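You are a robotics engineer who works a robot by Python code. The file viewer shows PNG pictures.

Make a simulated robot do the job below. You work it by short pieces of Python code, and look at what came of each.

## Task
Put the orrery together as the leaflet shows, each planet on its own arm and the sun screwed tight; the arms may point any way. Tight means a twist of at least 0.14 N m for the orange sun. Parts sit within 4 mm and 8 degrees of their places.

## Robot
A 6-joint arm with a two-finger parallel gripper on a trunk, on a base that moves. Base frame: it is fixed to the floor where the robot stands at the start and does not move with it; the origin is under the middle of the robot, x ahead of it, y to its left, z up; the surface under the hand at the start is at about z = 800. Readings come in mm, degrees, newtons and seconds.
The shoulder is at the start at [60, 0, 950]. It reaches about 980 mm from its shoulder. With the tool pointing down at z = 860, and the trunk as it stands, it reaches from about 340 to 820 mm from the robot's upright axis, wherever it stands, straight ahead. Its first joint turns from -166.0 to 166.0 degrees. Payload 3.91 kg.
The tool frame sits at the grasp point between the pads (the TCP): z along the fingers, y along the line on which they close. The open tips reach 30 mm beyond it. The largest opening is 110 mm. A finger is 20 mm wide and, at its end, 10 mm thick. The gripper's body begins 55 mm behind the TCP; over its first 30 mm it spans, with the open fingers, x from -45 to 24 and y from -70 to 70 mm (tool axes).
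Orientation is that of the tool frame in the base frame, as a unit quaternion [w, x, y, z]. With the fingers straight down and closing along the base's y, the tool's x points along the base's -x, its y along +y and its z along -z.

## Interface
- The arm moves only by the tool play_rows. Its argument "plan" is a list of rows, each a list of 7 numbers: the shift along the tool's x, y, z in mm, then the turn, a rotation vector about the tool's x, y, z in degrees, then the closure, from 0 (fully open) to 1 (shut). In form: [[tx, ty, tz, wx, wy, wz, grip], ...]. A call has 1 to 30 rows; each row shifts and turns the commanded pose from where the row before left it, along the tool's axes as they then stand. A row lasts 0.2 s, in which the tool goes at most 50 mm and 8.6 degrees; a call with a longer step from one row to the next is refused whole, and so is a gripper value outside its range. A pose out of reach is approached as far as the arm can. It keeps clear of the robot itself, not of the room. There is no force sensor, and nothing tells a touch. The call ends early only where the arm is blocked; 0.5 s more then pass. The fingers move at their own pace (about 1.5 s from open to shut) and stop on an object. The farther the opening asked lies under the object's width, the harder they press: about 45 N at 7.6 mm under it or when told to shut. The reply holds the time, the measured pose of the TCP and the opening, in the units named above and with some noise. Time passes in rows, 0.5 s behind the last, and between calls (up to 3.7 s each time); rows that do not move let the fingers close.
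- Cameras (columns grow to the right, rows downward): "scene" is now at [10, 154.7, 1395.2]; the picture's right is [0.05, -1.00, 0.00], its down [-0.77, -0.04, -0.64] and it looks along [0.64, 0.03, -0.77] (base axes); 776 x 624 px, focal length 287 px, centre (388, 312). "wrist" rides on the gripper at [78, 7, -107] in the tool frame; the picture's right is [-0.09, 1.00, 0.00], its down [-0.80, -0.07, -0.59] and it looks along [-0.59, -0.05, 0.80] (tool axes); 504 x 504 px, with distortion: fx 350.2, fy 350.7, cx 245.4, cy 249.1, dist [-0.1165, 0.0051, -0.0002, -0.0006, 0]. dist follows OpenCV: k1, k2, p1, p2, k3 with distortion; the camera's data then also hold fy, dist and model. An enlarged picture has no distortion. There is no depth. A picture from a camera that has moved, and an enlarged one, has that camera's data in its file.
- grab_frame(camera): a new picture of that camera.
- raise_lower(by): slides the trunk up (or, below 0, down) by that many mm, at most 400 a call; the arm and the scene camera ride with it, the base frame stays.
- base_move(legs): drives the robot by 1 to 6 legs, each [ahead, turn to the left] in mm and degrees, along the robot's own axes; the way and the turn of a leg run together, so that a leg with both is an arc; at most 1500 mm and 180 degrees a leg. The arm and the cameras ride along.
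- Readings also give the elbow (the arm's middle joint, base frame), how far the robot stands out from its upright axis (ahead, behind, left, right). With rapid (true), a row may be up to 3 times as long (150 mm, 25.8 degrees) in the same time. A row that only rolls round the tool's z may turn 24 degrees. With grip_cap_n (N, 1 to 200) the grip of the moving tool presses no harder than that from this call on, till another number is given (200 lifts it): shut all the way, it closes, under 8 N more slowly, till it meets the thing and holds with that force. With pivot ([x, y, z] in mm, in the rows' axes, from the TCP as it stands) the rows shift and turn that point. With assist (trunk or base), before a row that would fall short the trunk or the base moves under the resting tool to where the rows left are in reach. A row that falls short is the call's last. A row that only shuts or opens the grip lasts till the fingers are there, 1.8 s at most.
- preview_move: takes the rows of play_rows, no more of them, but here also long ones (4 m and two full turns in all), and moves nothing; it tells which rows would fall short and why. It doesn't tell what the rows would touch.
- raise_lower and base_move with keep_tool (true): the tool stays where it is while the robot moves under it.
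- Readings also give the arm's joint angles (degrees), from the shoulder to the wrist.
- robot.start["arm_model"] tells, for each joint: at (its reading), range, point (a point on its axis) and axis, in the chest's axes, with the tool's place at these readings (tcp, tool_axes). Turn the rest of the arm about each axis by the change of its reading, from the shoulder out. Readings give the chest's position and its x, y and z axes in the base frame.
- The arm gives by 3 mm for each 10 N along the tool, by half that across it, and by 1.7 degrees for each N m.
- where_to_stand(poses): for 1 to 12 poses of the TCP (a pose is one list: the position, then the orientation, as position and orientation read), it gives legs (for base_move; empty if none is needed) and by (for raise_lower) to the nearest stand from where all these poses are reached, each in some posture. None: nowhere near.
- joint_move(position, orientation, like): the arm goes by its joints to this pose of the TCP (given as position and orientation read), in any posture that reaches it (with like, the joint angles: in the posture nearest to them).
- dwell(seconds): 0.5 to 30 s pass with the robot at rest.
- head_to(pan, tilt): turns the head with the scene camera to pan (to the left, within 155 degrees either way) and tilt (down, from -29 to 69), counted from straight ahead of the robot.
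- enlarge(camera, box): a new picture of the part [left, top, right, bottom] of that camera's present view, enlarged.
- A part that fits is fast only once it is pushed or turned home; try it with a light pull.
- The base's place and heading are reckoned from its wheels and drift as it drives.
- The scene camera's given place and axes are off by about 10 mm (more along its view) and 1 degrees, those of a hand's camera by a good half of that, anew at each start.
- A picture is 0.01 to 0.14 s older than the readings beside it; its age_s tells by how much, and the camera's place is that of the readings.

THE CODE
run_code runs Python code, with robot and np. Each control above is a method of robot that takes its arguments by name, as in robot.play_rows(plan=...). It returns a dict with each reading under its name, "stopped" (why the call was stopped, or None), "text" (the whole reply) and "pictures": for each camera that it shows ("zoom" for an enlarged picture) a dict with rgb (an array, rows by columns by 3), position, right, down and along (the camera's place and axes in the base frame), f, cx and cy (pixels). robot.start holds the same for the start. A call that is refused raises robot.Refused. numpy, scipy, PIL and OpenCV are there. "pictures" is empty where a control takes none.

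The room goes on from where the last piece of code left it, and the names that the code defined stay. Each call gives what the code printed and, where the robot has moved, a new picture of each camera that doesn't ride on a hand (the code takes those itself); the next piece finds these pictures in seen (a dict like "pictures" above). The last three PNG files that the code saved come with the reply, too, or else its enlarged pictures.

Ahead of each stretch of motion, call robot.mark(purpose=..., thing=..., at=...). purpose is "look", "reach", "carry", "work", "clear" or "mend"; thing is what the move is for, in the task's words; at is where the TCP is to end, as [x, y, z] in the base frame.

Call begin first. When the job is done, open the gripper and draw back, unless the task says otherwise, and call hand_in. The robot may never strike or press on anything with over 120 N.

Request:
begin()

```text
The code runs in /workdir/runs/start0.
t: 0.0
position: [369.9, 284.4, 1069.2]
orientation: [0.0, 0.0, 1.0, 0.0]
opening: 110.1
joint angles: [-42.6, 2.6, 0.0, 104.6, 0.0, 72.8, 42.6]
elbow: [98.9, 37.5, 1349.1]
trunk travel left (down, up): [-375.0, 235.0]
robot x, y, heading: [-2.4, 1.8, 0.0]
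stands out: [425.0, 260.0, 355.0, 263.0]
chest position: [0.2, 0.2, 949.7]
chest axes: [[1.0, -0.0001, 0.0], [0.0001, 1.0, -0.0001], [0.0, 0.0001, 1.0]]
head pan, tilt: [3.0, 50.1]
at 0 s; pictures: scene
```

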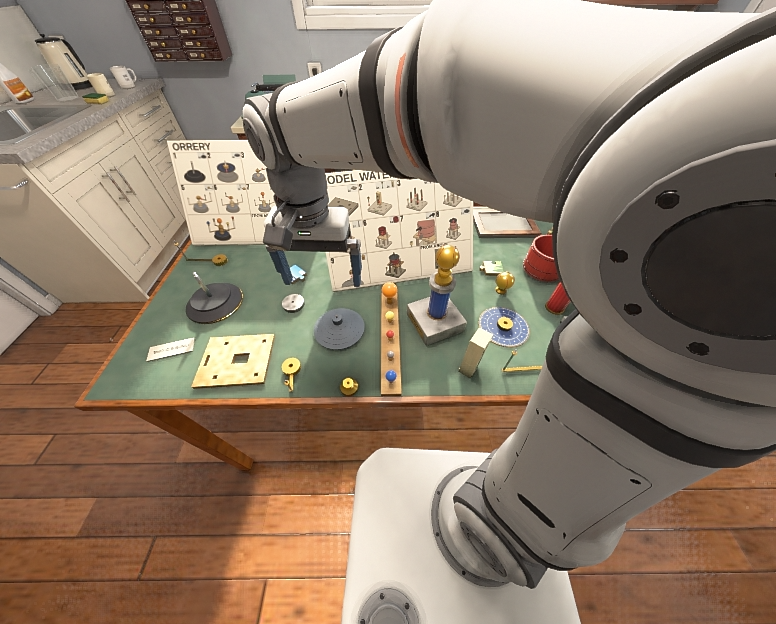

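```python
from PIL import Image
import json
print(robot.start.keys())
for k,v in robot.start.items():
    if k!='pictures': print(k, v)
def save(p,name): Image.fromarray(p['rgb']).save(name)
def zoom(cam,box,name):
    r=robot.enlarge(camera=cam,box=box); p=r['pictures']['zoom']; save(p,name); return p
z1=zoom('scene',[160,130,290,255],'z1.png')
z2=zoom('scene',[140,230,370,410],'z2.png')
z3=zoom('scene',[360,230,590,410],'z3.png')
print({k:v for k,v in z1.items() if k!='rgb'}, z1['rgb'].shape)
```

```text
dict_keys(['stopped', 'text', 't', 'position', 'orientation', 'opening', 'joint angles', 'elbow', 'trunk travel left (down, up)', 'robot x, y, heading', 'stands out', 'chest position', 'chest axes', 'head pan, tilt', 'pictures', 'arm_model'])
stopped None
text t: 0.0
position: [369.9, 284.4, 1069.2]
orientation: [0.0, 0.0, 1.0, 0.0]
opening: 110.1
joint angles: [-42.6, 2.6, 0.0, 104.6, 0.0, 72.8, 42.6]
elbow: [98.9, 37.5, 1349.1]
trunk travel left (down, up): [-375.0, 235.0]
robot x, y, heading: [-2.4, 1.8, 0.0]
stands out: [425.0, 260.0, 355.0, 263.0]
chest position: [0.2, 0.2, 949.7]
chest axes: [[1.0, -0.0001, 0.0], [0.0001, 1.0, -0.0001], [0.0, 0.0001, 1.0]]
head pan, tilt: [3.0, 50.1]
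t 0.0
position [369.9, 284.4, 1069.2]
orientation [0.0, 0.0, 1.0, 0.0]
opening 110.1
joint angles [-42.6, 2.6, 0.0, 104.6, 0.0, 72.8, 42.6]
elbow [98.9, 37.5, 1349.1]
trunk travel left (down, up) [-375.0, 235.0]
robot x, y, heading [-2.4, 1.8, 0.0]
stands out [425.0, 260.0, 355.0, 263.0]
chest position [0.2, 0.2, 949.7]
chest axes [[1.0, -0.0001, 0.0], [0.0001, 1.0, -0.0001], [0.0, 0.0001, 1.0]]
head pan, tilt [3.0, 50.1]
arm_model {'at': [-42.61, 2.63, 0.0, 104.61, 0.0, 72.76, 42.6], 'range': [[-164.0, 164.0], [-84.0, 118.0], [0.0, 0.0], [2.0, 147.0], [-164.0, 164.0], [-115.0, 115.0], [-172.0, 172.0]], 'point': [[60.0, 0.0, -159.8], [60.0, 0.0, 0.2], [64.0, 3.7, 120.0], [101.2, 37.9, 398.0], [192.7, 122.0, 399.0], [369.6, 284.7, 324.5], [369.6, 284.7, 254.5]], 'axis': [[0.0, 0.0001, -1.0], [-0.677, 0.736, 0.0], [0.0, 0.0, 0.0], [-0.677, 0.736, 0.0], [0.703, 0.6466, -0.2962], [-0.677, 0.736, 0.0], [0.0001, 0.0, -1.0]], 'slides': [False, False, False, False, False, False, False], 'tcp': [369.6, 284.7, 119.5], 'tool_axes': [[-1.0, -0.0001, -0.0001], [-0.0001, 1.0, 0.0], [0.0001, 0.0, -1.0]]}
{'position': array([  10. ,  154.7, 1395.2]), 'right': array([ 0.0528, -0.9986,  0.    ]), 'down': array([-0.7663, -0.0405, -0.6411]), 'along': array([ 0.6403,  0.0338, -0.7674]), 'f': 1432.5, 'cx': 1201.7, 'cy': 908.5, 'age_s': 0.121} (624, 776, 3)
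at 0 s; pictures: z1.png, z2.png, z3.png
```

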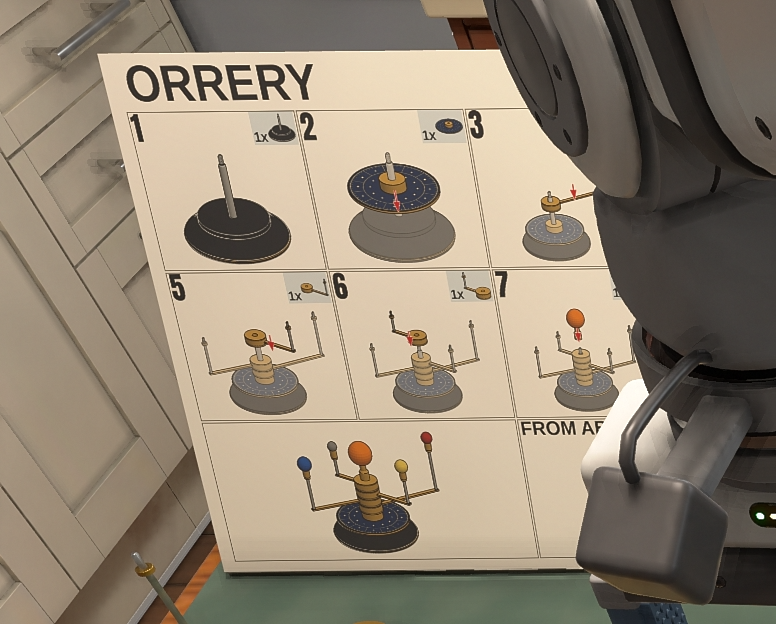

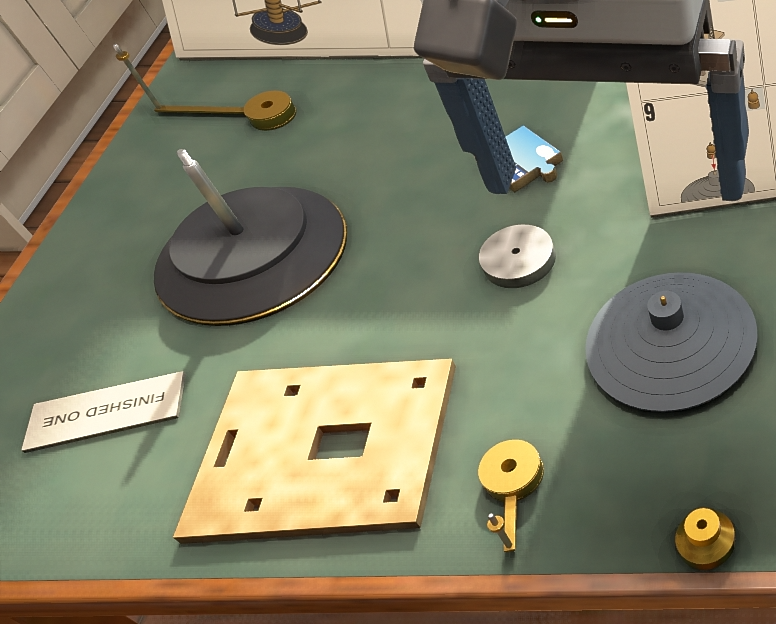

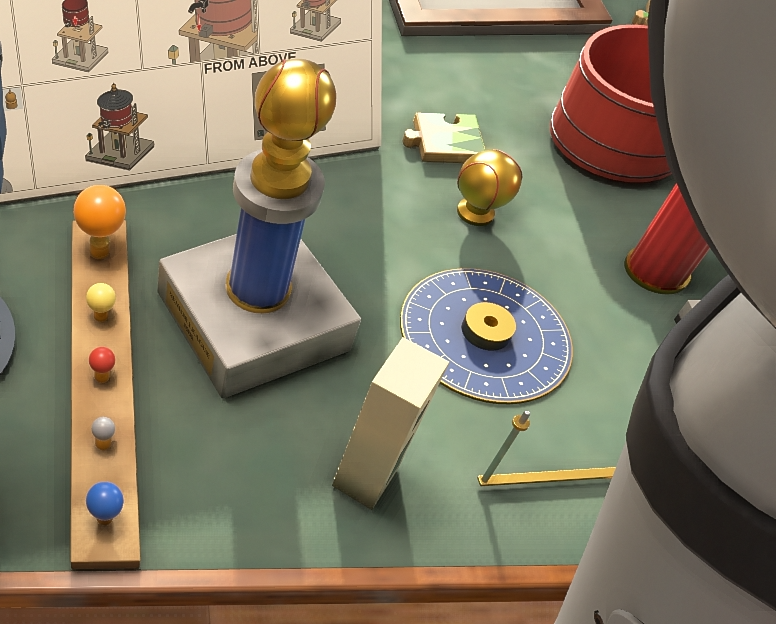

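```python
r=robot.grab_frame(camera='wrist'); w0=r['pictures']['wrist']; save(w0,'w0.png')
print({k:v for k,v in w0.items() if k!='rgb'})
z1=zoom('scene',[185,205,265,250],'z1.png')
z2=zoom('scene',[180,150,280,215],'z2.png')
```

```text
{'position': array([ 292.1,  292. , 1177.1]), 'right': array([ 8.840e-02,  9.961e-01, -7.000e-04]), 'down': array([ 0.8009, -0.0706,  0.5947]), 'along': array([ 0.5923, -0.0531, -0.804 ]), 'f': 350.2, 'cx': 245.4, 'cy': 249.1, 'fy': 350.7, 'dist': array([-0.1165,  0.0051, -0.0002, -0.0006,  0.    ]), 'model': 'radial', 'age_s': 0.114}
at 0 s; pictures: w0.png, z1.png, z2.png
```

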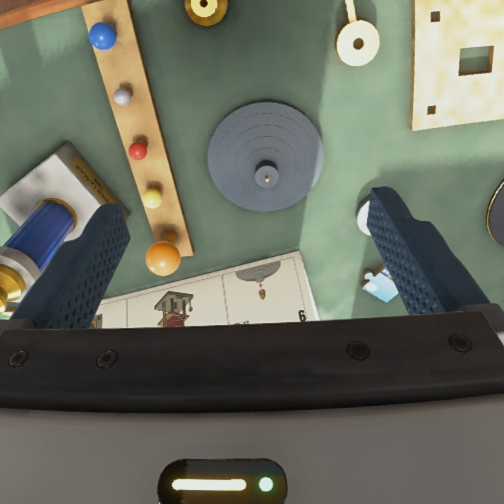

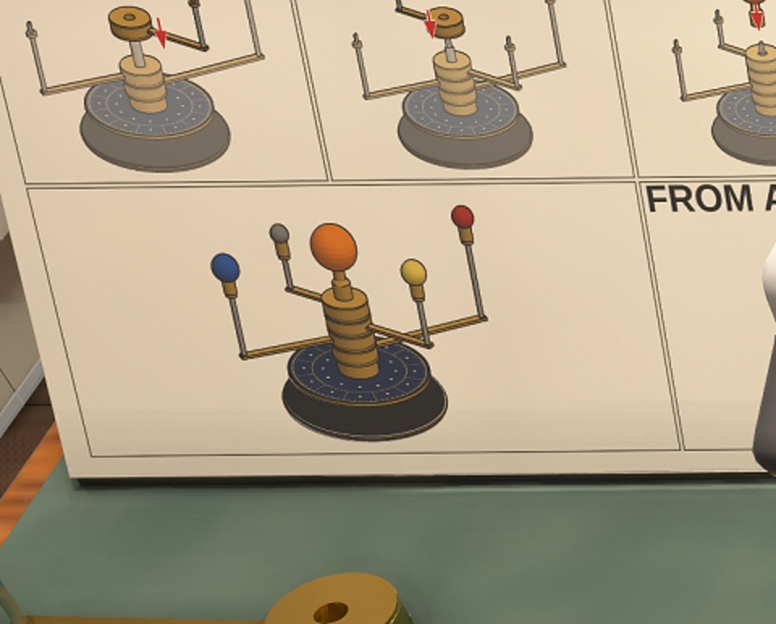

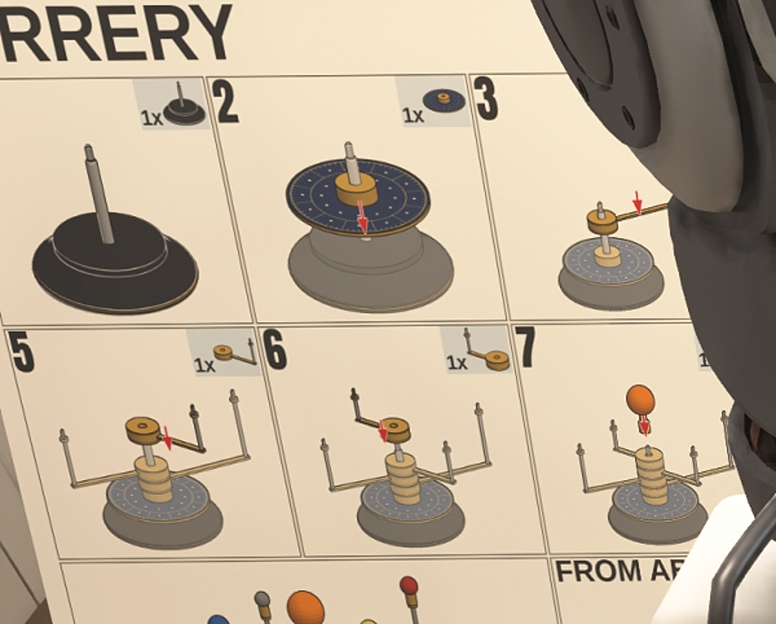

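```python
import cv2
from scipy.spatial.transform import Rotation as Rot
np.set_printoptions(precision=2,suppress=True,linewidth=150)
def ray(p,u,v):
    if 'dist' in p and p['dist'] is not None and np.any(p['dist']):
        K=np.array([[p['f'],0,p['cx']],[0,p.get('fy',p['f']),p['cy']],[0,0,1]])
        x,y=cv2.undistortPoints(np.array([[[u,v]]],float),K,np.array(p['dist']))[0,0]
    else:
        x=(u-p['cx'])/p['f']; y=(v-p['cy'])/p.get('fy',p['f'])
    d=np.array(p['right'])*x+np.array(p['down'])*y+np.array(p['along'])
    return np.array(p['position'],float), d/np.linalg.norm(d)
def onz(p,u,v,z):
    o,d=ray(p,u,v); return o+d*(z-o[2])/d[2]
def proj(p,X):
    X=np.atleast_2d(X)-np.array(p['position']); c=np.stack([X@p['right'],X@p['down'],X@p['along']],1)
    x=c[:,0]/c[:,2]; y=c[:,1]/c[:,2]
    if 'dist' in p and p['dist'] is not None and np.any(p['dist']):
        k1,k2,p1,p2,k3=p['dist']; r2=x*x+y*y; s=1+k1*r2+k2*r2*r2+k3*r2**3
        x,y=x*s+2*p1*x*y+p2*(r2+2*x*x), y*s+p1*(r2+2*y*y)+2*p2*x*y
    return np.stack([p['f']*x+p['cx'],p.get('fy',p['f'])*y+p['cy']],1).squeeze()
def tri(rays):
    A=np.zeros((3,3));b=np.zeros(3)
    for o,d in rays:
        M=np.eye(3)-np.outer(d,d);A+=M;b+=M@o
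    X=np.linalg.solve(A,b)
    return X,[float(np.linalg.norm(np.cross(X-o,d))) for o,d in rays]
s0=robot.start['pictures']['scene']
for n,(u,v,z) in dict(base=(214,303,805),dial=(504,326,803),hubA=(219,259,812),hubA_end=(187,259,803),hubD=(291,366,812),hubD_end=(290,390,803),armB_end=(504,370,803),sun=(389,290,850),yel=(390,315,835),red=(390,335,835),grey=(391,355,835),blue=(391,376,835),tblL=(77,405,800),tblR=(520,398,800),leafL=(191,245,800),leaf2L=(331,291,800),leaf2R=(472,275,800),trophy=(437,322,820),block=(468,372,800)).items():
    print(n,onz(s0,u,v,z))
z1=zoom('scene',[170,255,270,335],'z1.png')
z2=zoom('scene',[165,228,245,292],'z2.png')
z3=zoom('scene',[345,275,435,400],'z3.png')
```

```text
base [509.39 660.55 805.  ]
dial [ 472.88 -120.98  803.  ]
hubA [684.6  720.19 812.  ]
hubA_end [689.64 830.52 803.  ]
hubD [324.1  393.55 812.  ]
hubD_end [270.37 383.48 803.  ]
armB_end [344.59 -94.87 803.  ]
sun [540.75 180.07 850.  ]
yel [467.84 173.82 835.  ]
red [406.32 170.84 835.  ]
grey [351.29 165.92 835.  ]
blue [299.2  163.52 835.  ]
tblL [214.34 827.81 800.  ]
tblR [ 279.81 -116.77  800.  ]
leafL [764.39 856.82 800.  ]
leaf2L [576.61 348.91 800.  ]
leaf2R [665.87 -65.43 800.  ]
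trophy [463.48  54.11 820.  ]
block [336.72 -12.37 800.  ]
at 0 s; pictures: z1.png, z2.png, z3.png
```

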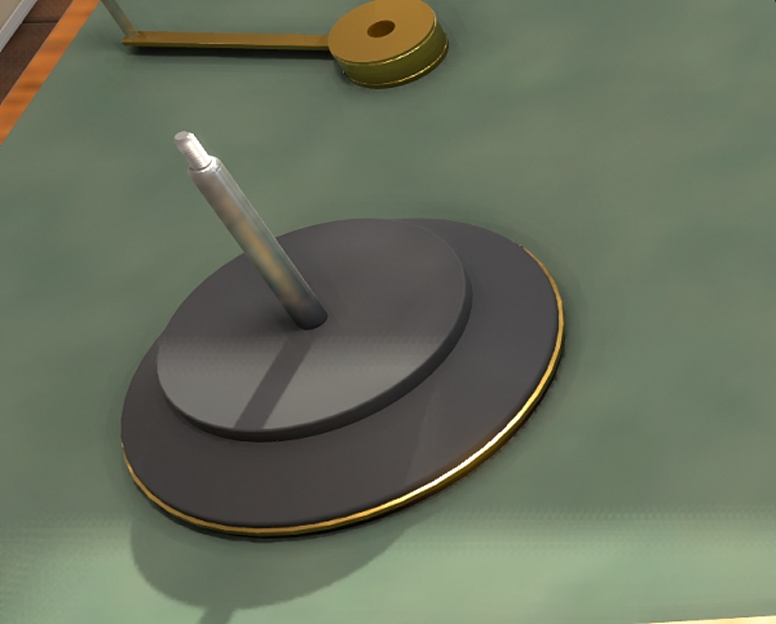

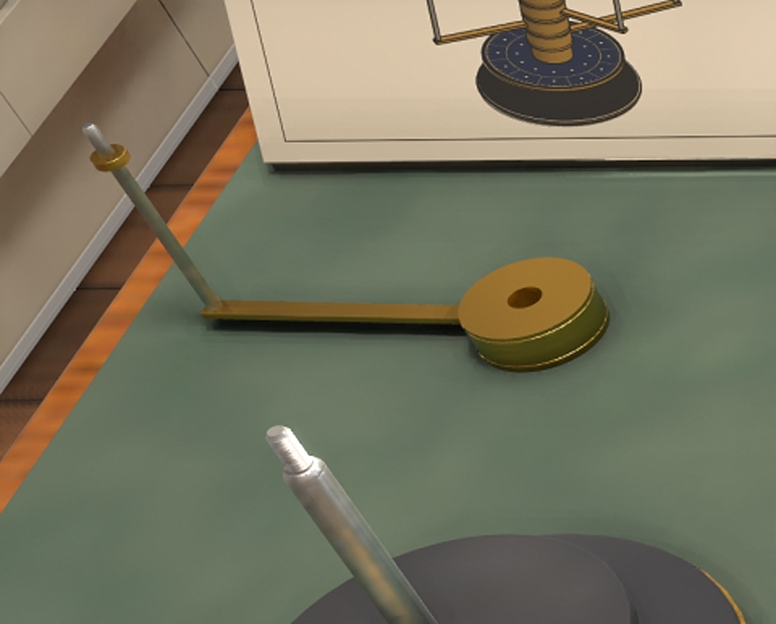

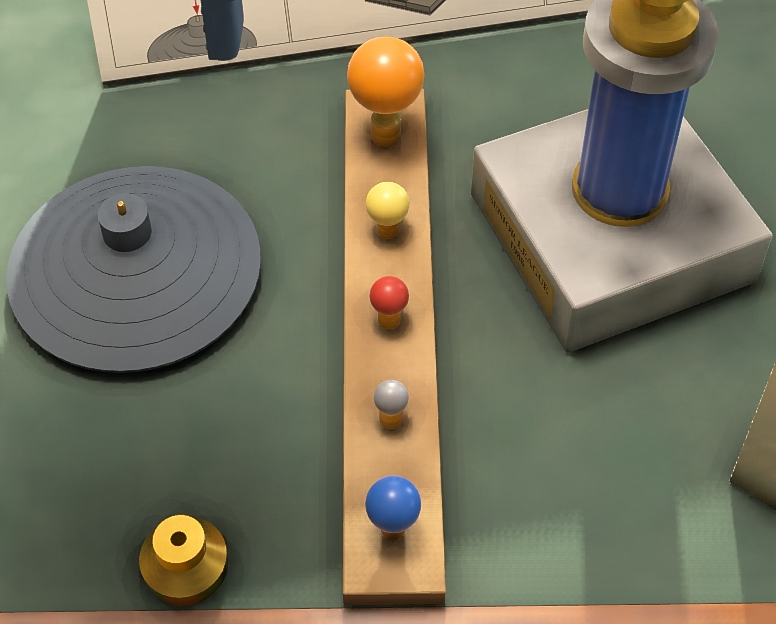

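```python
def height(p,foot,top,zf):
    F=onz(p,*foot,zf); o,d=ray(p,*top)
    X,e=tri([(o,d),(F,np.array([0,0,1.]))]); return F,X,e
print('post',height(z1,(312,319),(184,137),822))
print('post shoulder',height(z1,(312,319),(205,168),822))
print('base rim',[onz(z1,*q,803) for q in [(122,440),(563,320),(290,535),(525,250)]])
def circ(P):
    P=np.array(P)[:,:2]; A=np.c_[2*P,np.ones(len(P))]; s=np.linalg.lstsq(A,(P**2).sum(1),rcond=None)[0]
    r=np.sqrt(s[2]+s[0]**2+s[1]**2); return s[:2],r,np.linalg.norm(P-s[:2],axis=1)-r
print(circ([onz(z1,*q,803) for q in [(122,445),(561,320),(290,531),(525,250),(470,455),(180,513)]]))
for z in (815,820,825,830): print(z,onz(z1,312,319,z))
print('hubA',circ([onz(z2,*q,814) for q in [(459,315),(591,283),(545,258),(505,340),(570,318),(490,272)]]), onz(z2,525,297,814))
print('armA',height(z2,(214,307),(90,127),805),height(z2,(214,307),(110,156),805))
print('trophy',height(s0,(437,314),(448,246),830))
print('block',height(s0,(468,370),(483,338),800))
print('leaflet2',[onz(s0,328,175,z) for z in (950,1000,1050)])
print('chest',[(onz(s0,400,449,z),onz(s0,358,475,z)) for z in (600,700,750)])
print('leg',onz(s0,247,468,0))
z4=zoom('scene',[470,295,550,385],'z1.png')
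z5=zoom('scene',[255,345,335,400],'z2.png')
z6=zoom('scene',[480,190,600,330],'z3.png')
```

```text
post (array([519.82, 667.83, 822.  ]), array([519.69, 667.96, 907.97]), [0.18413766641648127, 0.18413766641673127])
post shoulder (array([519.82, 667.83, 822.  ]), array([519.64, 668.01, 894.49]), [0.2521432929703722, 0.2521432929705486])
base rim [array([477.11, 724.89, 803.  ]), array([541.05, 593.52, 803.  ]), array([439.59, 647.73, 803.  ]), array([575.39, 621.19, 803.  ])]
(array([514.66, 662.71]), np.float64(73.21667821113465), array([-0.38,  0.15,  1.56,  0.35, -1.32, -0.39]))
815 [526.05 674.1  815.  ]
820 [521.6  669.62 820.  ]
825 [517.15 665.15 825.  ]
830 [512.71 660.67 830.  ]
hubA (array([684.38, 718.88]), np.float64(20.37087381642708), array([-0.56, -0.34, -0.12,  0.21,  0.25,  0.54])) [684.91 719.09 814.  ]
armA (array([685.08, 826.97, 805.  ]), array([685.06, 826.99, 875.66]), [0.030155461535686035, 0.03015546153560341]) (array([685.08, 826.97, 805.  ]), array([685.06, 826.98, 864.85]), [0.022980284818994372, 0.022980284818875138])
trophy (array([481.55,  54.4 , 830.  ]), array([ 482.12,   57.24, 1041.08]), [2.8973028297028307, 2.8973028297028325])
block (array([341.89, -13.01, 800.  ]), array([341.54, -13.71, 930.54]), [0.7802562720223627, 0.7802562720223588])
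leaflet2 [array([970.18, 407.42, 950.  ]), array([ 862.35,  379.04, 1000.  ]), array([ 754.51,  350.65, 1050.  ])]
chest [(array([214.99, 134.49, 600.  ]), array([150.25, 235.65, 600.  ])), (array([189.21, 137.03, 700.  ]), array([132.61, 225.47, 700.  ])), (array([176.32, 138.3 , 750.  ]), array([123.79, 220.38, 750.  ]))]
leg [257.36 782.85   0.  ]
at 0 s; pictures: z1.png, z2.png, z3.png
```

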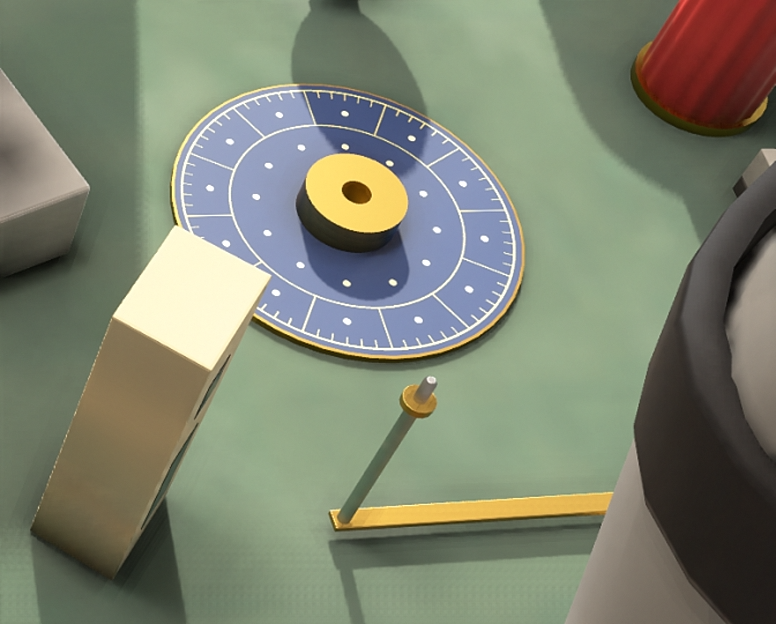

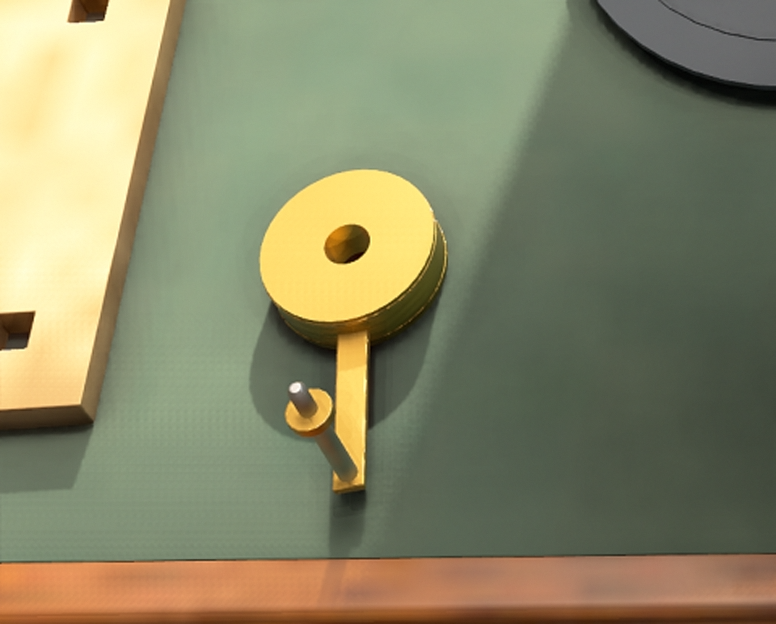

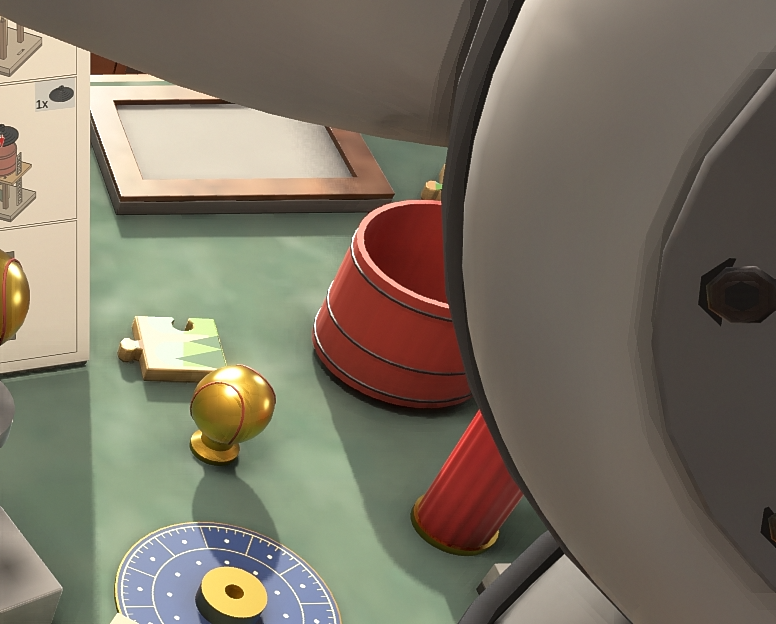

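```python
from scipy.interpolate import PchipInterpolator
from scipy.spatial.transform import Slerp
R0=Rot.from_quat([0,1,0,0])  # xyzw
def Q(q): return Rot.from_quat([q[1],q[2],q[3],q[0]])
def toQ(R): x,y,z,w=R.as_quat(); return [float(w),float(x),float(y),float(z)]
def yawR(psi): return Rot.from_euler('z',psi,degrees=True)*R0
def yaw_of(R): 
    x=-R.as_matrix()[:,0]; return float(np.degrees(np.arctan2(x[1],x[0])))
S=dict(last=robot.start,grip=0.0)
def cur(): return np.array(S['last']['position'],float),Q(S['last']['orientation'])
def g_of(opening): return float(np.clip(1-opening/110,0,1))
def show(r):
    R=Q(r['orientation']); z=R.as_matrix()[:,2]
    print('t',r['t'],'pos',r['position'],'yaw %.2f'%yaw_of(R),'zaxis',np.round(np.degrees(z[:2]),2),'open',r['opening'],'j',r['joint angles'],'stopped',r['stopped'])
def rows_from(poses,grips,p,R):
    rows=[]
    for (pn,Rn),g in zip(poses,grips):
        t=R.inv().apply(pn-p); w=np.degrees((R.inv()*Rn).as_rotvec())
        rows.append([float(x) for x in (*t,*w,g)]); p,R=pn,Rn
    return rows
def plan(wps,opening=None,step=42,rstep=7.5,rnd=40,ease=2,start=None,gspan=(0,1),slow_end=None):
    """wps: list of (pos, yaw or Rot); rounded corners, eased speed"""
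    p0,Rc=start or cur()
    P=[p0]+[np.array(w[0],float) for w in wps]
    Rs=[Rc]+[w[1] if isinstance(w[1],Rot) else yawR(w[1]) for w in wps]
    L=[max(np.linalg.norm(P[i+1]-P[i]),np.degrees((Rs[i].inv()*Rs[i+1]).magnitude())*step/rstep,1e-3) for i in range(len(wps))]
    s=np.r_[0,np.cumsum(L)]; P=np.array(P); sl=Slerp(s,Rot.concatenate(Rs))
    def at(u):
        p=np.array([np.interp(u,s,P[:,k]) for k in range(3)])
        for i in range(1,len(s)-1):
            r=min(rnd,L[i-1]/2,L[i]/2)
            if abs(u-s[i])<r:
                a=P[i]-(P[i]-P[i-1])/L[i-1]*r; b=P[i]+(P[i+1]-P[i])/L[i]*r; t=(u-s[i]+r)/(2*r)
                p=(1-t)**2*a+2*t*(1-t)*P[i]+t*t*b
        return p,sl(min(max(u,0),s[-1]))
    n=1
    while True:
        v=np.array([min(1,(i+1)/(ease+1),(n-i)/(ease+1)) for i in range(n)])
        if s[-1]*v.max()/v.sum()<=step: break
        n+=1
    u=np.cumsum(v)/v.sum()*s[-1]
    poses=[at(x) for x in u]
    g0=S['grip']; g1=g0 if opening is None else g_of(opening)
    grips=[g0+(g1-g0)*float(np.clip(((i+1)/n-gspan[0])/(gspan[1]-gspan[0]),0,1)) for i in range(n)]
    return rows_from(poses,grips,p0,Rc)
def play(rows,**kw):
    for i in range(0,len(rows),30):
        r=robot.play_rows(plan=rows[i:i+30],**kw); S['last']=r; S['grip']=rows[i:i+30][-1][6]
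        if r['stopped']: print(r['text']); break
    show(r); return r
def go(wps,opening=None,kw={},**k): return play(plan(wps,opening,**k),**kw)
LOG={}
def snap(name,cam='wrist',box=None,file=None):
    r=robot.grab_frame(camera=cam) if box is None else robot.enlarge(camera=cam,box=[int(b) for b in box])
    p=r['pictures'][cam if box is None else 'zoom']
    p['tcp']=np.array(r.get('position',S['last']['position']),float); p['q']=r.get('orientation',S['last']['orientation']); p['cam']=cam
    LOG[name]=p
    if file: save(p,file)
    return p
rows=plan([((360,60,1100),-5),((375,-160,1080),-20)],opening=80,rnd=100)
print(len(rows)); print(robot.preview_move(plan=rows)['text'])
robot.mark(purpose='reach',thing='dial',at=[473,-121,836])
r=play(rows)
print(robot.grab_frame(camera='wrist')['text'])
w=snap('w1',file='w1.png')
```

```text
13
every row is in reach
t 3.4 pos [374.8, -159.0, 1079.3] yaw -20.04 zaxis [-0.19  0.27] open 79.4 j [27.0, -7.2, 0.0, 113.4, 0.1, 74.0, -7.0] stopped None
taken
at 3 s; pictures: scene, w1.png
```

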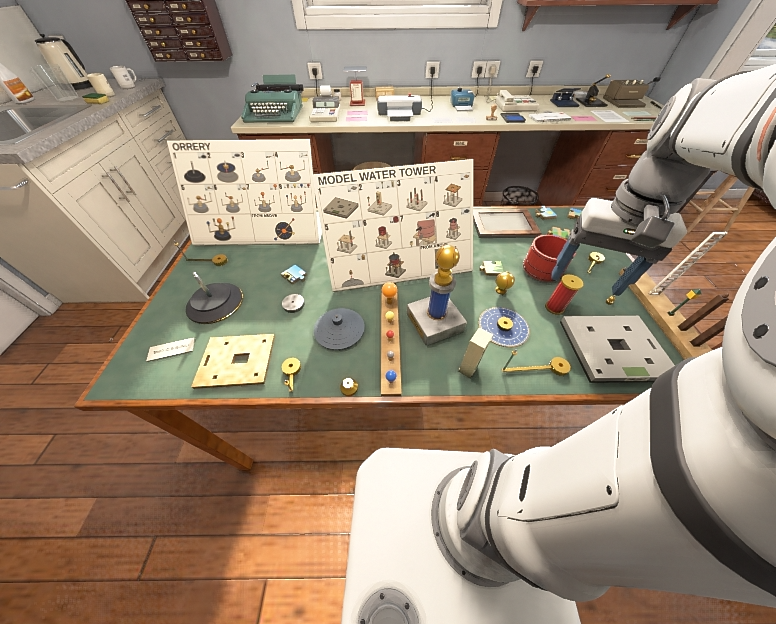

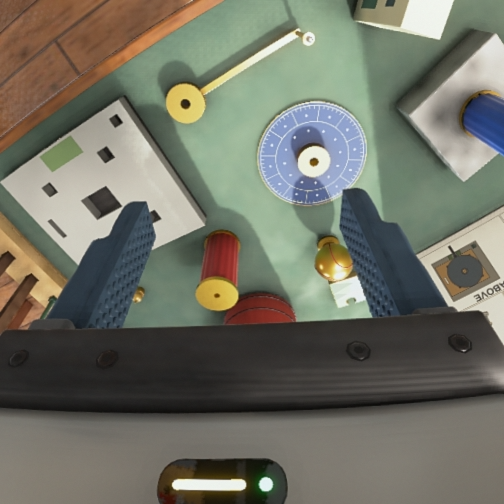

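```python
s1=snap('s1','scene')
z1=snap('leafR','scene',[240,150,322,248],'z1.png')
z2=snap('armC','scene',[565,235,635,295],'z2.png')
z3=snap('armB','scene',[495,330,585,395],'z3.png')
print(onz(s1,597,257,814), onz(s1,560,365,814))
```

```text
[ 754.38 -463.48  814.  ] [ 358.02 -220.7   814.  ]
at 3 s; pictures: z1.png, z2.png, z3.png
```

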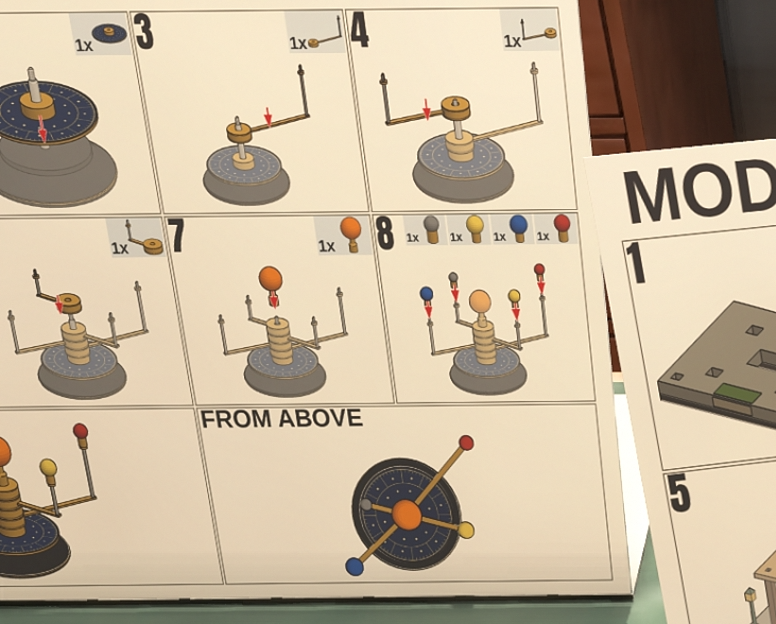

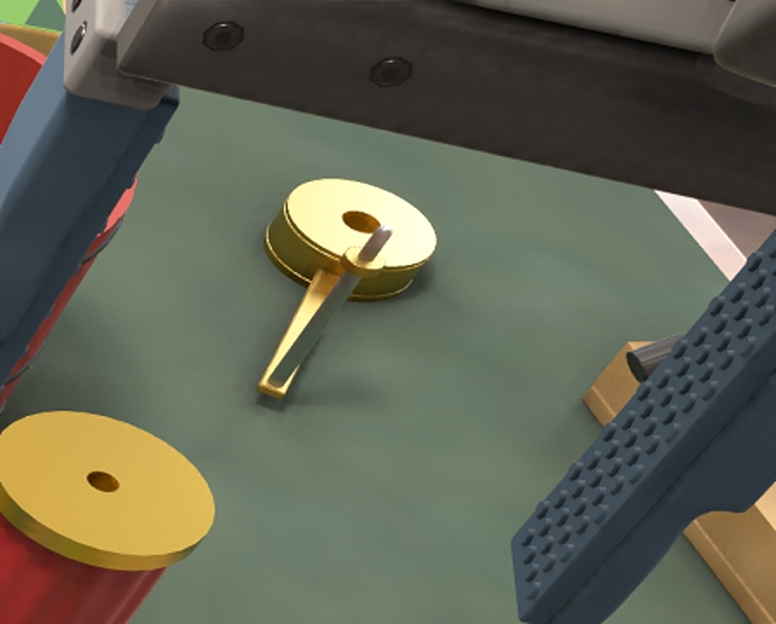

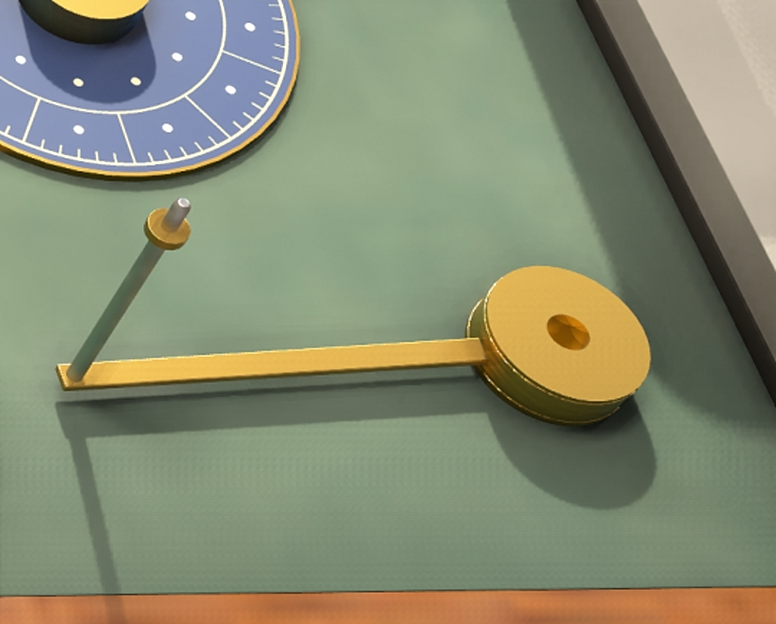

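```python
ps=[robot.grab_frame(camera='wrist') for i in range(8)]
print(ps[0].keys())
for r in ps:
    p=r['pictures']['wrist']; print(p['position'],np.round(p['along']*1000,1),np.round(p['right']*1000,1),p['age_s'])
z=snap('w1_dial','wrist',[250,90,376,216],'z1.png'); print({k:v for k,v in z.items() if k!='rgb'},z['rgb'].shape)
z=snap('s1_dial','scene',[440,275,570,380],'z2.png')
z=snap('w1_B','wrist',[155,0,325,170],'z3.png')
```

```text
dict_keys(['stopped', 'text', 'taken', 'pictures'])
[ 304.5 -128.3 1187.1] [ 536.2 -250.1 -806.2] [424.2 905.6   1.2] 0.126
[ 304.5 -128.3 1187.1] [ 536.2 -250.1 -806.2] [424.2 905.6   1.2] 0.126
[ 304.5 -128.3 1187.1] [ 536.2 -250.1 -806.2] [424.2 905.6   1.2] 0.126
[ 304.5 -128.3 1187.1] [ 536.2 -250.1 -806.2] [424.2 905.6   1.2] 0.126
[ 304.5 -128.3 1187.1] [ 536.2 -250.1 -806.2] [424.2 905.6   1.2] 0.126
[ 304.5 -128.3 1187.1] [ 536.2 -250.1 -806.2] [424.2 905.6   1.2] 0.126
[ 304.5 -128.3 1187.1] [ 536.2 -250.1 -806.2] [424.2 905.6   1.2] 0.126
[ 304.5 -128.3 1187.1] [ 536.2 -250.1 -806.2] [424.2 905.6   1.2] 0.126
{'position': array([ 304.5, -128.3, 1187.1]), 'right': array([0.42, 0.91, 0.  ]), 'down': array([ 0.73, -0.34,  0.59]), 'along': array([ 0.54, -0.25, -0.81]), 'f': 1327.8, 'cx': -15.9, 'cy': 629.5, 'age_s': 0.126, 'tcp': array([ 374.8, -159. , 1079.3]), 'q': [-0.002, 0.174, 0.985, 0.002], 'cam': 'wrist'} (504, 504, 3)
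at 3 s; pictures: z1.png, z2.png, z3.png
```

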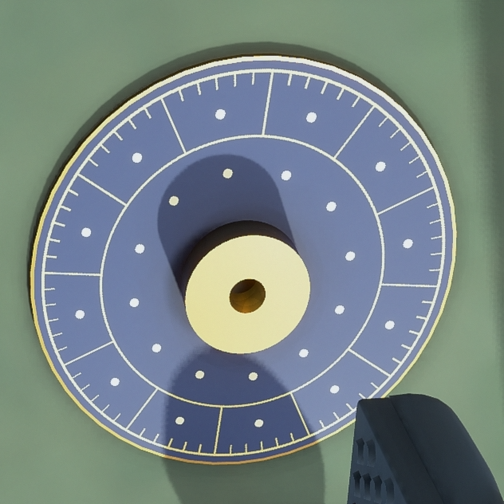

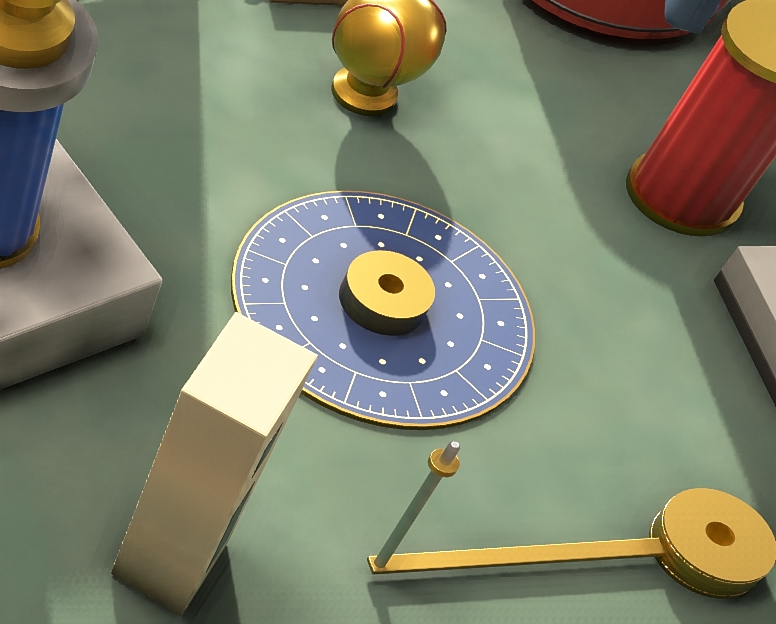

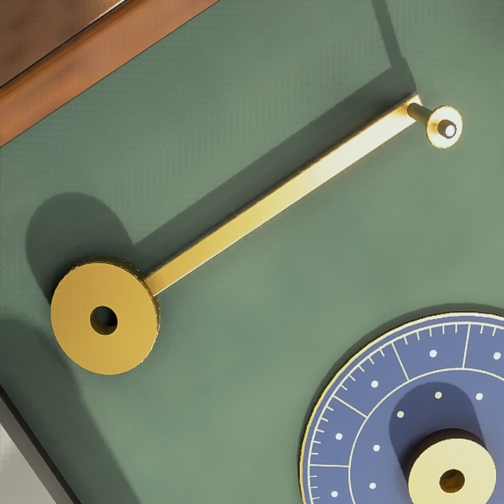

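```python
def camR(p):
    M=np.stack([p['right'],p['down'],p['along']],1); return Rot.from_matrix(M)
w0['tcp']=np.array(robot.start['position']); w0['q']=robot.start['orientation']; LOG['w0']=w0
for p in (w0,LOG['w1']):
    R=Q(p['q']); print(R.inv().apply(p['position']-p['tcp']), np.round((R.inv()*camR(p)).as_matrix().T,4).tolist())
from scipy import ndimage as ndi
def dots(p,amin=15,amax=3000):
    im=p['rgb'].astype(float); g=im[...,0]*0.6+im[...,1]*0.4
    k=max(15,int(np.sqrt(amax))|1)
    bg=cv2.medianBlur(g.astype(np.uint8),k).astype(float)
    m=(g-bg)>35; lab,n=ndi.label(m); out=[]
    for i,sl in enumerate(ndi.find_objects(lab)):
        mm=lab[sl]==i+1; a=mm.sum(); h,w=mm.shape
        if amin<=a<=amax and a/(h*w)>0.6 and 0.45<h/w<2.2:
            y0,y1=max(sl[0].start-3,0),sl[0].stop+3; x0,x1=max(sl[1].start-3,0),sl[1].stop+3
            sub=(g-bg)[y0:y1,x0:x1]; pk=np.percentile(sub[lab[y0:y1,x0:x1]==i+1],70)
            wt=np.clip((sub/pk-0.3)/0.4,0,1)*ndi.binary_dilation(lab[y0:y1,x0:x1]==i+1,iterations=2)
            cy,cx=ndi.center_of_mass(wt); out.append((x0+cx,y0+cy))
    return np.array(out)
for n in ('w1_dial','s1_dial'):
    p=LOG[n]; D=dots(p,12,300); X=np.array([onz(p,u,v,803) for u,v in D]); c0=np.array([473,-121])
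    rr=np.linalg.norm(X[:,:2]-c0,axis=1)
    for sel in ((rr>20)&(rr<39),(rr>41)&(rr<56)):
        print(n,sel.sum(),circ(X[sel]))
print(onz(LOG['w1_dial'],247.5,296,816), onz(LOG['w1_B'],104,320,814), onz(LOG['armB'],568,331,814))
```

```text
[  77.8    7.6 -107.9] [[-0.0884, 0.9961, 0.0007], [-0.8009, -0.0706, -0.5947], [-0.5923, -0.0531, 0.804]]
[  77.06    5.11 -107.43] [[-0.0882, 0.9961, 0.0017], [-0.8002, -0.0699, -0.5956], [-0.5932, -0.0539, 0.8033]]
w1_dial 12 (array([ 474.43, -122.22]), np.float64(32.486572734573045), array([ 0.01, -0.04,  0.06, -0.08,  0.08, -0.02, -0.05,  0.08, -0.07,  0.05,  0.  , -0.02]))
w1_dial 12 (array([ 474.45, -122.18]), np.float64(49.322683286784056), array([ 0.02, -0.06,  0.09, -0.13,  0.11, -0.03, -0.03,  0.12, -0.12,  0.09, -0.07,  0.02]))
s1_dial 12 (array([ 473.94, -120.93]), np.float64(32.772294788985576), array([ 0.13, -0.06,  0.18, -0.13, -0.01, -0.11, -0.14, -0.01, -0.1 ,  0.21, -0.03,  0.07]))
s1_dial 12 (array([ 473.92, -120.95]), np.float64(49.78085990354758), array([ 0.16, -0.07,  0.21, -0.19,  0.04, -0.13, -0.2 ,  0.02, -0.14,  0.21, -0.07,  0.15]))
[ 474.41 -122.25  816.  ] [ 358.27 -221.28  814.  ] [ 358.9 -223.   814. ]
at 3 s; pictures: none, as the robot has not moved
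```

```python
AM=robot.start['arm_model']
def fk(r):
    j=np.array(r['joint angles'])-np.array(AM['at']); p=np.array(AM['tcp'],float); R=Rot.from_matrix(np.array(AM['tool_axes']).T)
    for i in range(6,-1,-1):
        a=np.array(AM['axis'][i]); 
        if not a.any(): continue
        T=Rot.from_rotvec(a/np.linalg.norm(a)*np.radians(j[i])); o=np.array(AM['point'][i]); p=T.apply(p-o)+o; R=T*R
    C=Rot.from_matrix(np.array(r['chest axes']).T)
    return C.apply(p)+np.array(r['chest position']), C*R
print(S['last']['text']); print(fk(S['last'])[0], fk(robot.start)[0])
print(s0['position'],s1['position'],seen['scene']['position'],S['last']['pictures'].keys())
print(np.round(s0['along'],4).tolist(),np.round(s1['along'],4).tolist())
for n in ('w0','w1'):
    p=LOG[n]; print(p['position']-Q(p['q']).apply([78,7,-107]))
pC=LOG['armC']; print('C',onz(pC,361,221,814),height(pC,(277,383),(384,231),807))
pB=LOG['armB']; print('B',onz(pB,568,331,814),height(pB,(76,376),(182,204),807))
print('D',onz(z5,347,243,814),height(z5,(347,478),(297,388),807))
print('edge',[onz(z5,0,561,800),onz(z5,775,554,800),onz(z5,0,612,800),onz(z5,775,606,800),onz(pB,0,597,800),onz(pB,775,587,800),onz(s1,400,404,800),onz(s1,600,400,800)])
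```

```text
t: 3.4
position: [374.8, -159.0, 1079.3]
orientation: [-0.002, 0.174, 0.985, 0.002]
opening: 79.4
joint angles: [27.0, -7.2, 0.0, 113.4, 0.1, 74.0, -7.0]
elbow: [46.1, 3.5, 1351.9]
joints allow a turn about the tool's z of: [180.0, -160.0]
trunk travel left (down, up): [-375.0, 235.0]
robot x, y, heading: [-2.4, 1.8, 0.0]
stands out: [427.0, 260.0, 263.0, 263.0]
chest position: [0.3, 0.1, 949.7]
chest axes: [[1.0, 0.0, -0.0001], [0.0, 1.0, 0.0], [0.0001, 0.0, 1.0]]
head pan, tilt: [3.0, 50.1]
[ 374.47 -159.68 1079.47] [ 369.76  284.71 1069.46]
[  10.   154.7 1395.2] [  10.1  154.6 1395.2] [  10.1  154.6 1395.2] dict_keys([])
[0.6403, 0.0338, -0.7674] [0.6402, 0.0339, -0.7675]
[ 370.1  285.  1070.1]
[ 375.03 -161.1  1079.72]
C [ 758.24 -466.36  814.  ] (array([ 690.98, -419.09,  807.  ]), array([ 691.13, -418.91,  862.86]), [0.2347018951343391, 0.2347018951342268])
B [ 358.9 -223.   814. ] (array([342.48, -92.84, 807.  ]), array([342.68, -92.58, 890.84]), [0.32738716891188474, 0.3273871689118])
D [324.54 393.7  814.  ] (array([269.57, 380.52, 807.  ]), array([269.79, 380.27, 850.27]), [0.33142822553183954, 0.33142822553191936])
edge [array([249.18, 455.1 , 800.  ]), array([259.91, 282.98, 800.  ]), array([237.69, 451.02, 800.  ]), array([248.04, 280.93, 800.  ]), array([282.54, -63.88, 800.  ]), array([ 295.57, -260.02,  800.  ]), array([252.79, 141.85, 800.  ]), array([ 284.35, -287.54,  800.  ])]
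at 3 s; pictures: none, as the robot has not moved
```

```python
a=snap('w1_fL','wrist',[95,180,179,264],'z1.png')
b=snap('w1_fR','wrist',[315,170,399,254],'z2.png')
c=snap('s1_f','scene',[540,190,700,310],'z3.png')
def tool2w(p,X): return p['tcp']+Q(p['q']).apply(X)
for p,s in ((a,-1),(b,1)):
    print(proj(p,tool2w(p,np.array([[10,s*39.7,30],[-10,s*39.7,30],[10,s*49.7,30]]))))
print(proj(c,tool2w(c,np.array([[x,s*39.7,30] for s in (1,-1) for x in (10,-10)]))))
```

```text
[[379.4   81.17]
 [437.59 300.77]
 [250.33  91.5 ]]
[[147.47  57.78]
 [129.   287.67]
 [283.97  46.86]]
[[ 87.99 471.41]
 [ 90.2  435.91]
 [337.69 536.31]
 [333.86 497.77]]
at 3 s; pictures: z1.png, z2.png, z3.png
```

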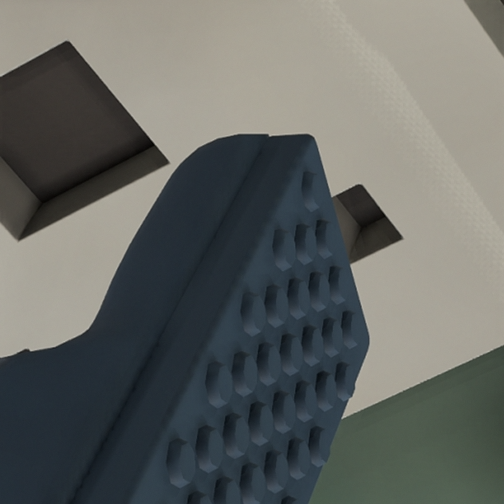

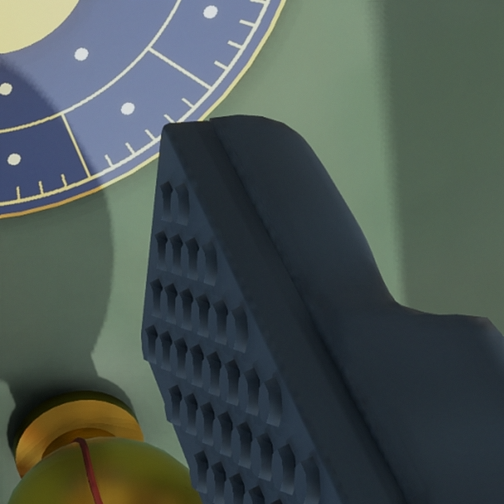

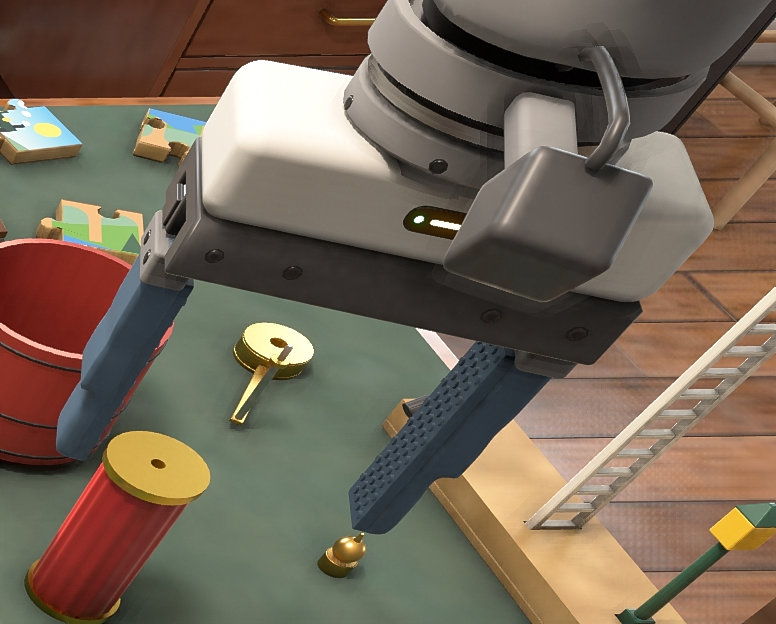

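```python
def state(name=None):
    p=robot.grab_frame(camera='wrist')['pictures']['wrist']
    print('reading',S['last']['position'],'fk',fk(S['last'])[0],'cam-implied',p['position']-Q(S['last']['orientation']).apply([77.7,7.3,-107.6]))
r=go([((455,-130,960),5),((474,-122,890),15)],opening=58,rnd=60)
state()
w=snap('w2',file='w2.png')
print(proj(w,[474,-122,803]))
```

```text
t 5.4 pos [477.0, -124.1, 890.6] yaw 15.06 zaxis [ 0.05 -0.34] open 57.6 j [16.5, 15.2, 0.0, 118.9, -0.4, 45.7, -31.2] stopped None
reading [477.0, -124.1, 890.6] fk [ 476.01 -124.27  890.72] cam-implied [ 475.41 -125.8   891.78]
[251.89 155.7 ]
at 5 s; pictures: scene, w2.png
```

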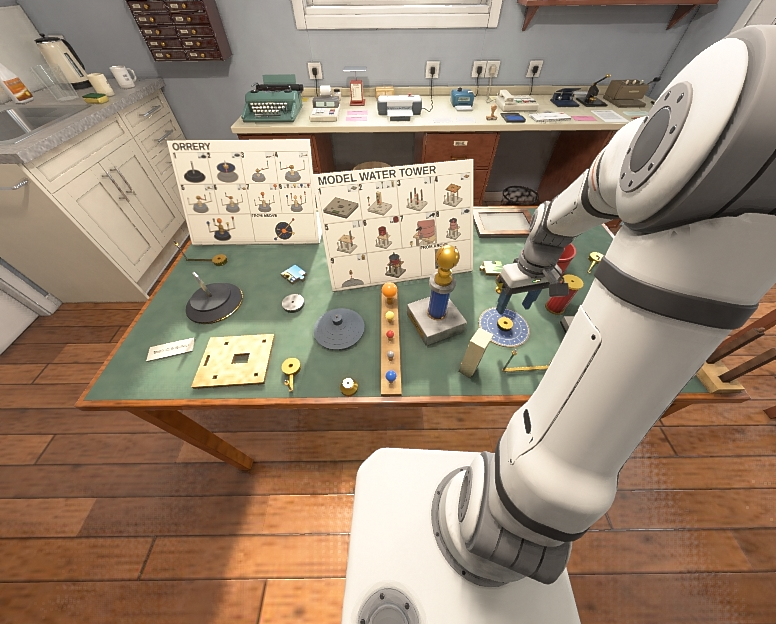

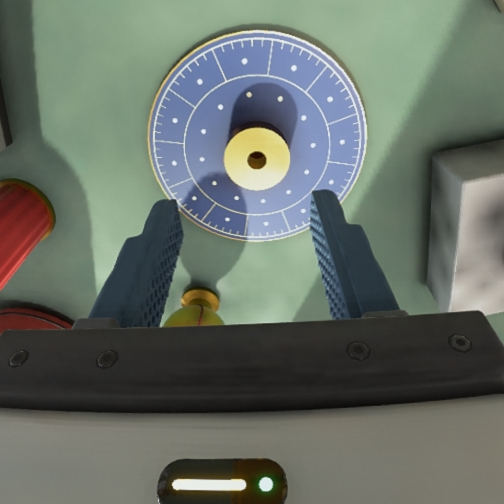

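```python
pm,Rm=LOG['w1']['tcp'],Q(LOG['w1']['q'])
Rc1=yawR(-20); cmd_p=np.array([375,-160,1080.])+Rc1.apply(Rm.inv().apply(np.array([474,-122,890.])-pm)); cmd_R=Rc1*Rm.inv()*yawR(15)
print(cmd_p,yaw_of(cmd_R),np.degrees(cmd_R.as_matrix()[:2,2]))
state()
z=snap('w2_dial','wrist',[140,20,376,256],'z1.png')
D=dots(z,12,300); X=np.array([onz(z,u,v,803) for u,v in D]); rr=np.linalg.norm(X[:,:2]-[475,-122],axis=1)
for sel in ((rr>20)&(rr<39),(rr>41)&(rr<56)): print(sel.sum(),circ(X[sel]))
a=snap('w2_fL','wrist',[125,180,209,264],'z2.png')
b=snap('w2_fR','wrist',[285,170,369,254],'z3.png')
c=snap('s2_f','scene',[470,255,570,355])
```

```text
[ 474.79 -123.81  890.85] 15.036163211696564 [ 0.19 -0.27]
reading [477.0, -124.1, 890.6] fk [ 476.01 -124.27  890.72] cam-implied [ 475.41 -125.8   891.78]
12 (array([ 471.26, -119.61]), np.float64(32.75788003951031), array([ 0.02, -0.05,  0.1 , -0.05,  0.03, -0.03, -0.04,  0.02, -0.08,  0.08, -0.04,  0.04]))
12 (array([ 471.26, -119.52]), np.float64(49.75009813059132), array([ 0.03, -0.07,  0.14, -0.1 ,  0.08, -0.07, -0.08,  0.06, -0.11,  0.16, -0.06,  0.02]))
at 5 s; pictures: z1.png, z2.png, z3.png
```

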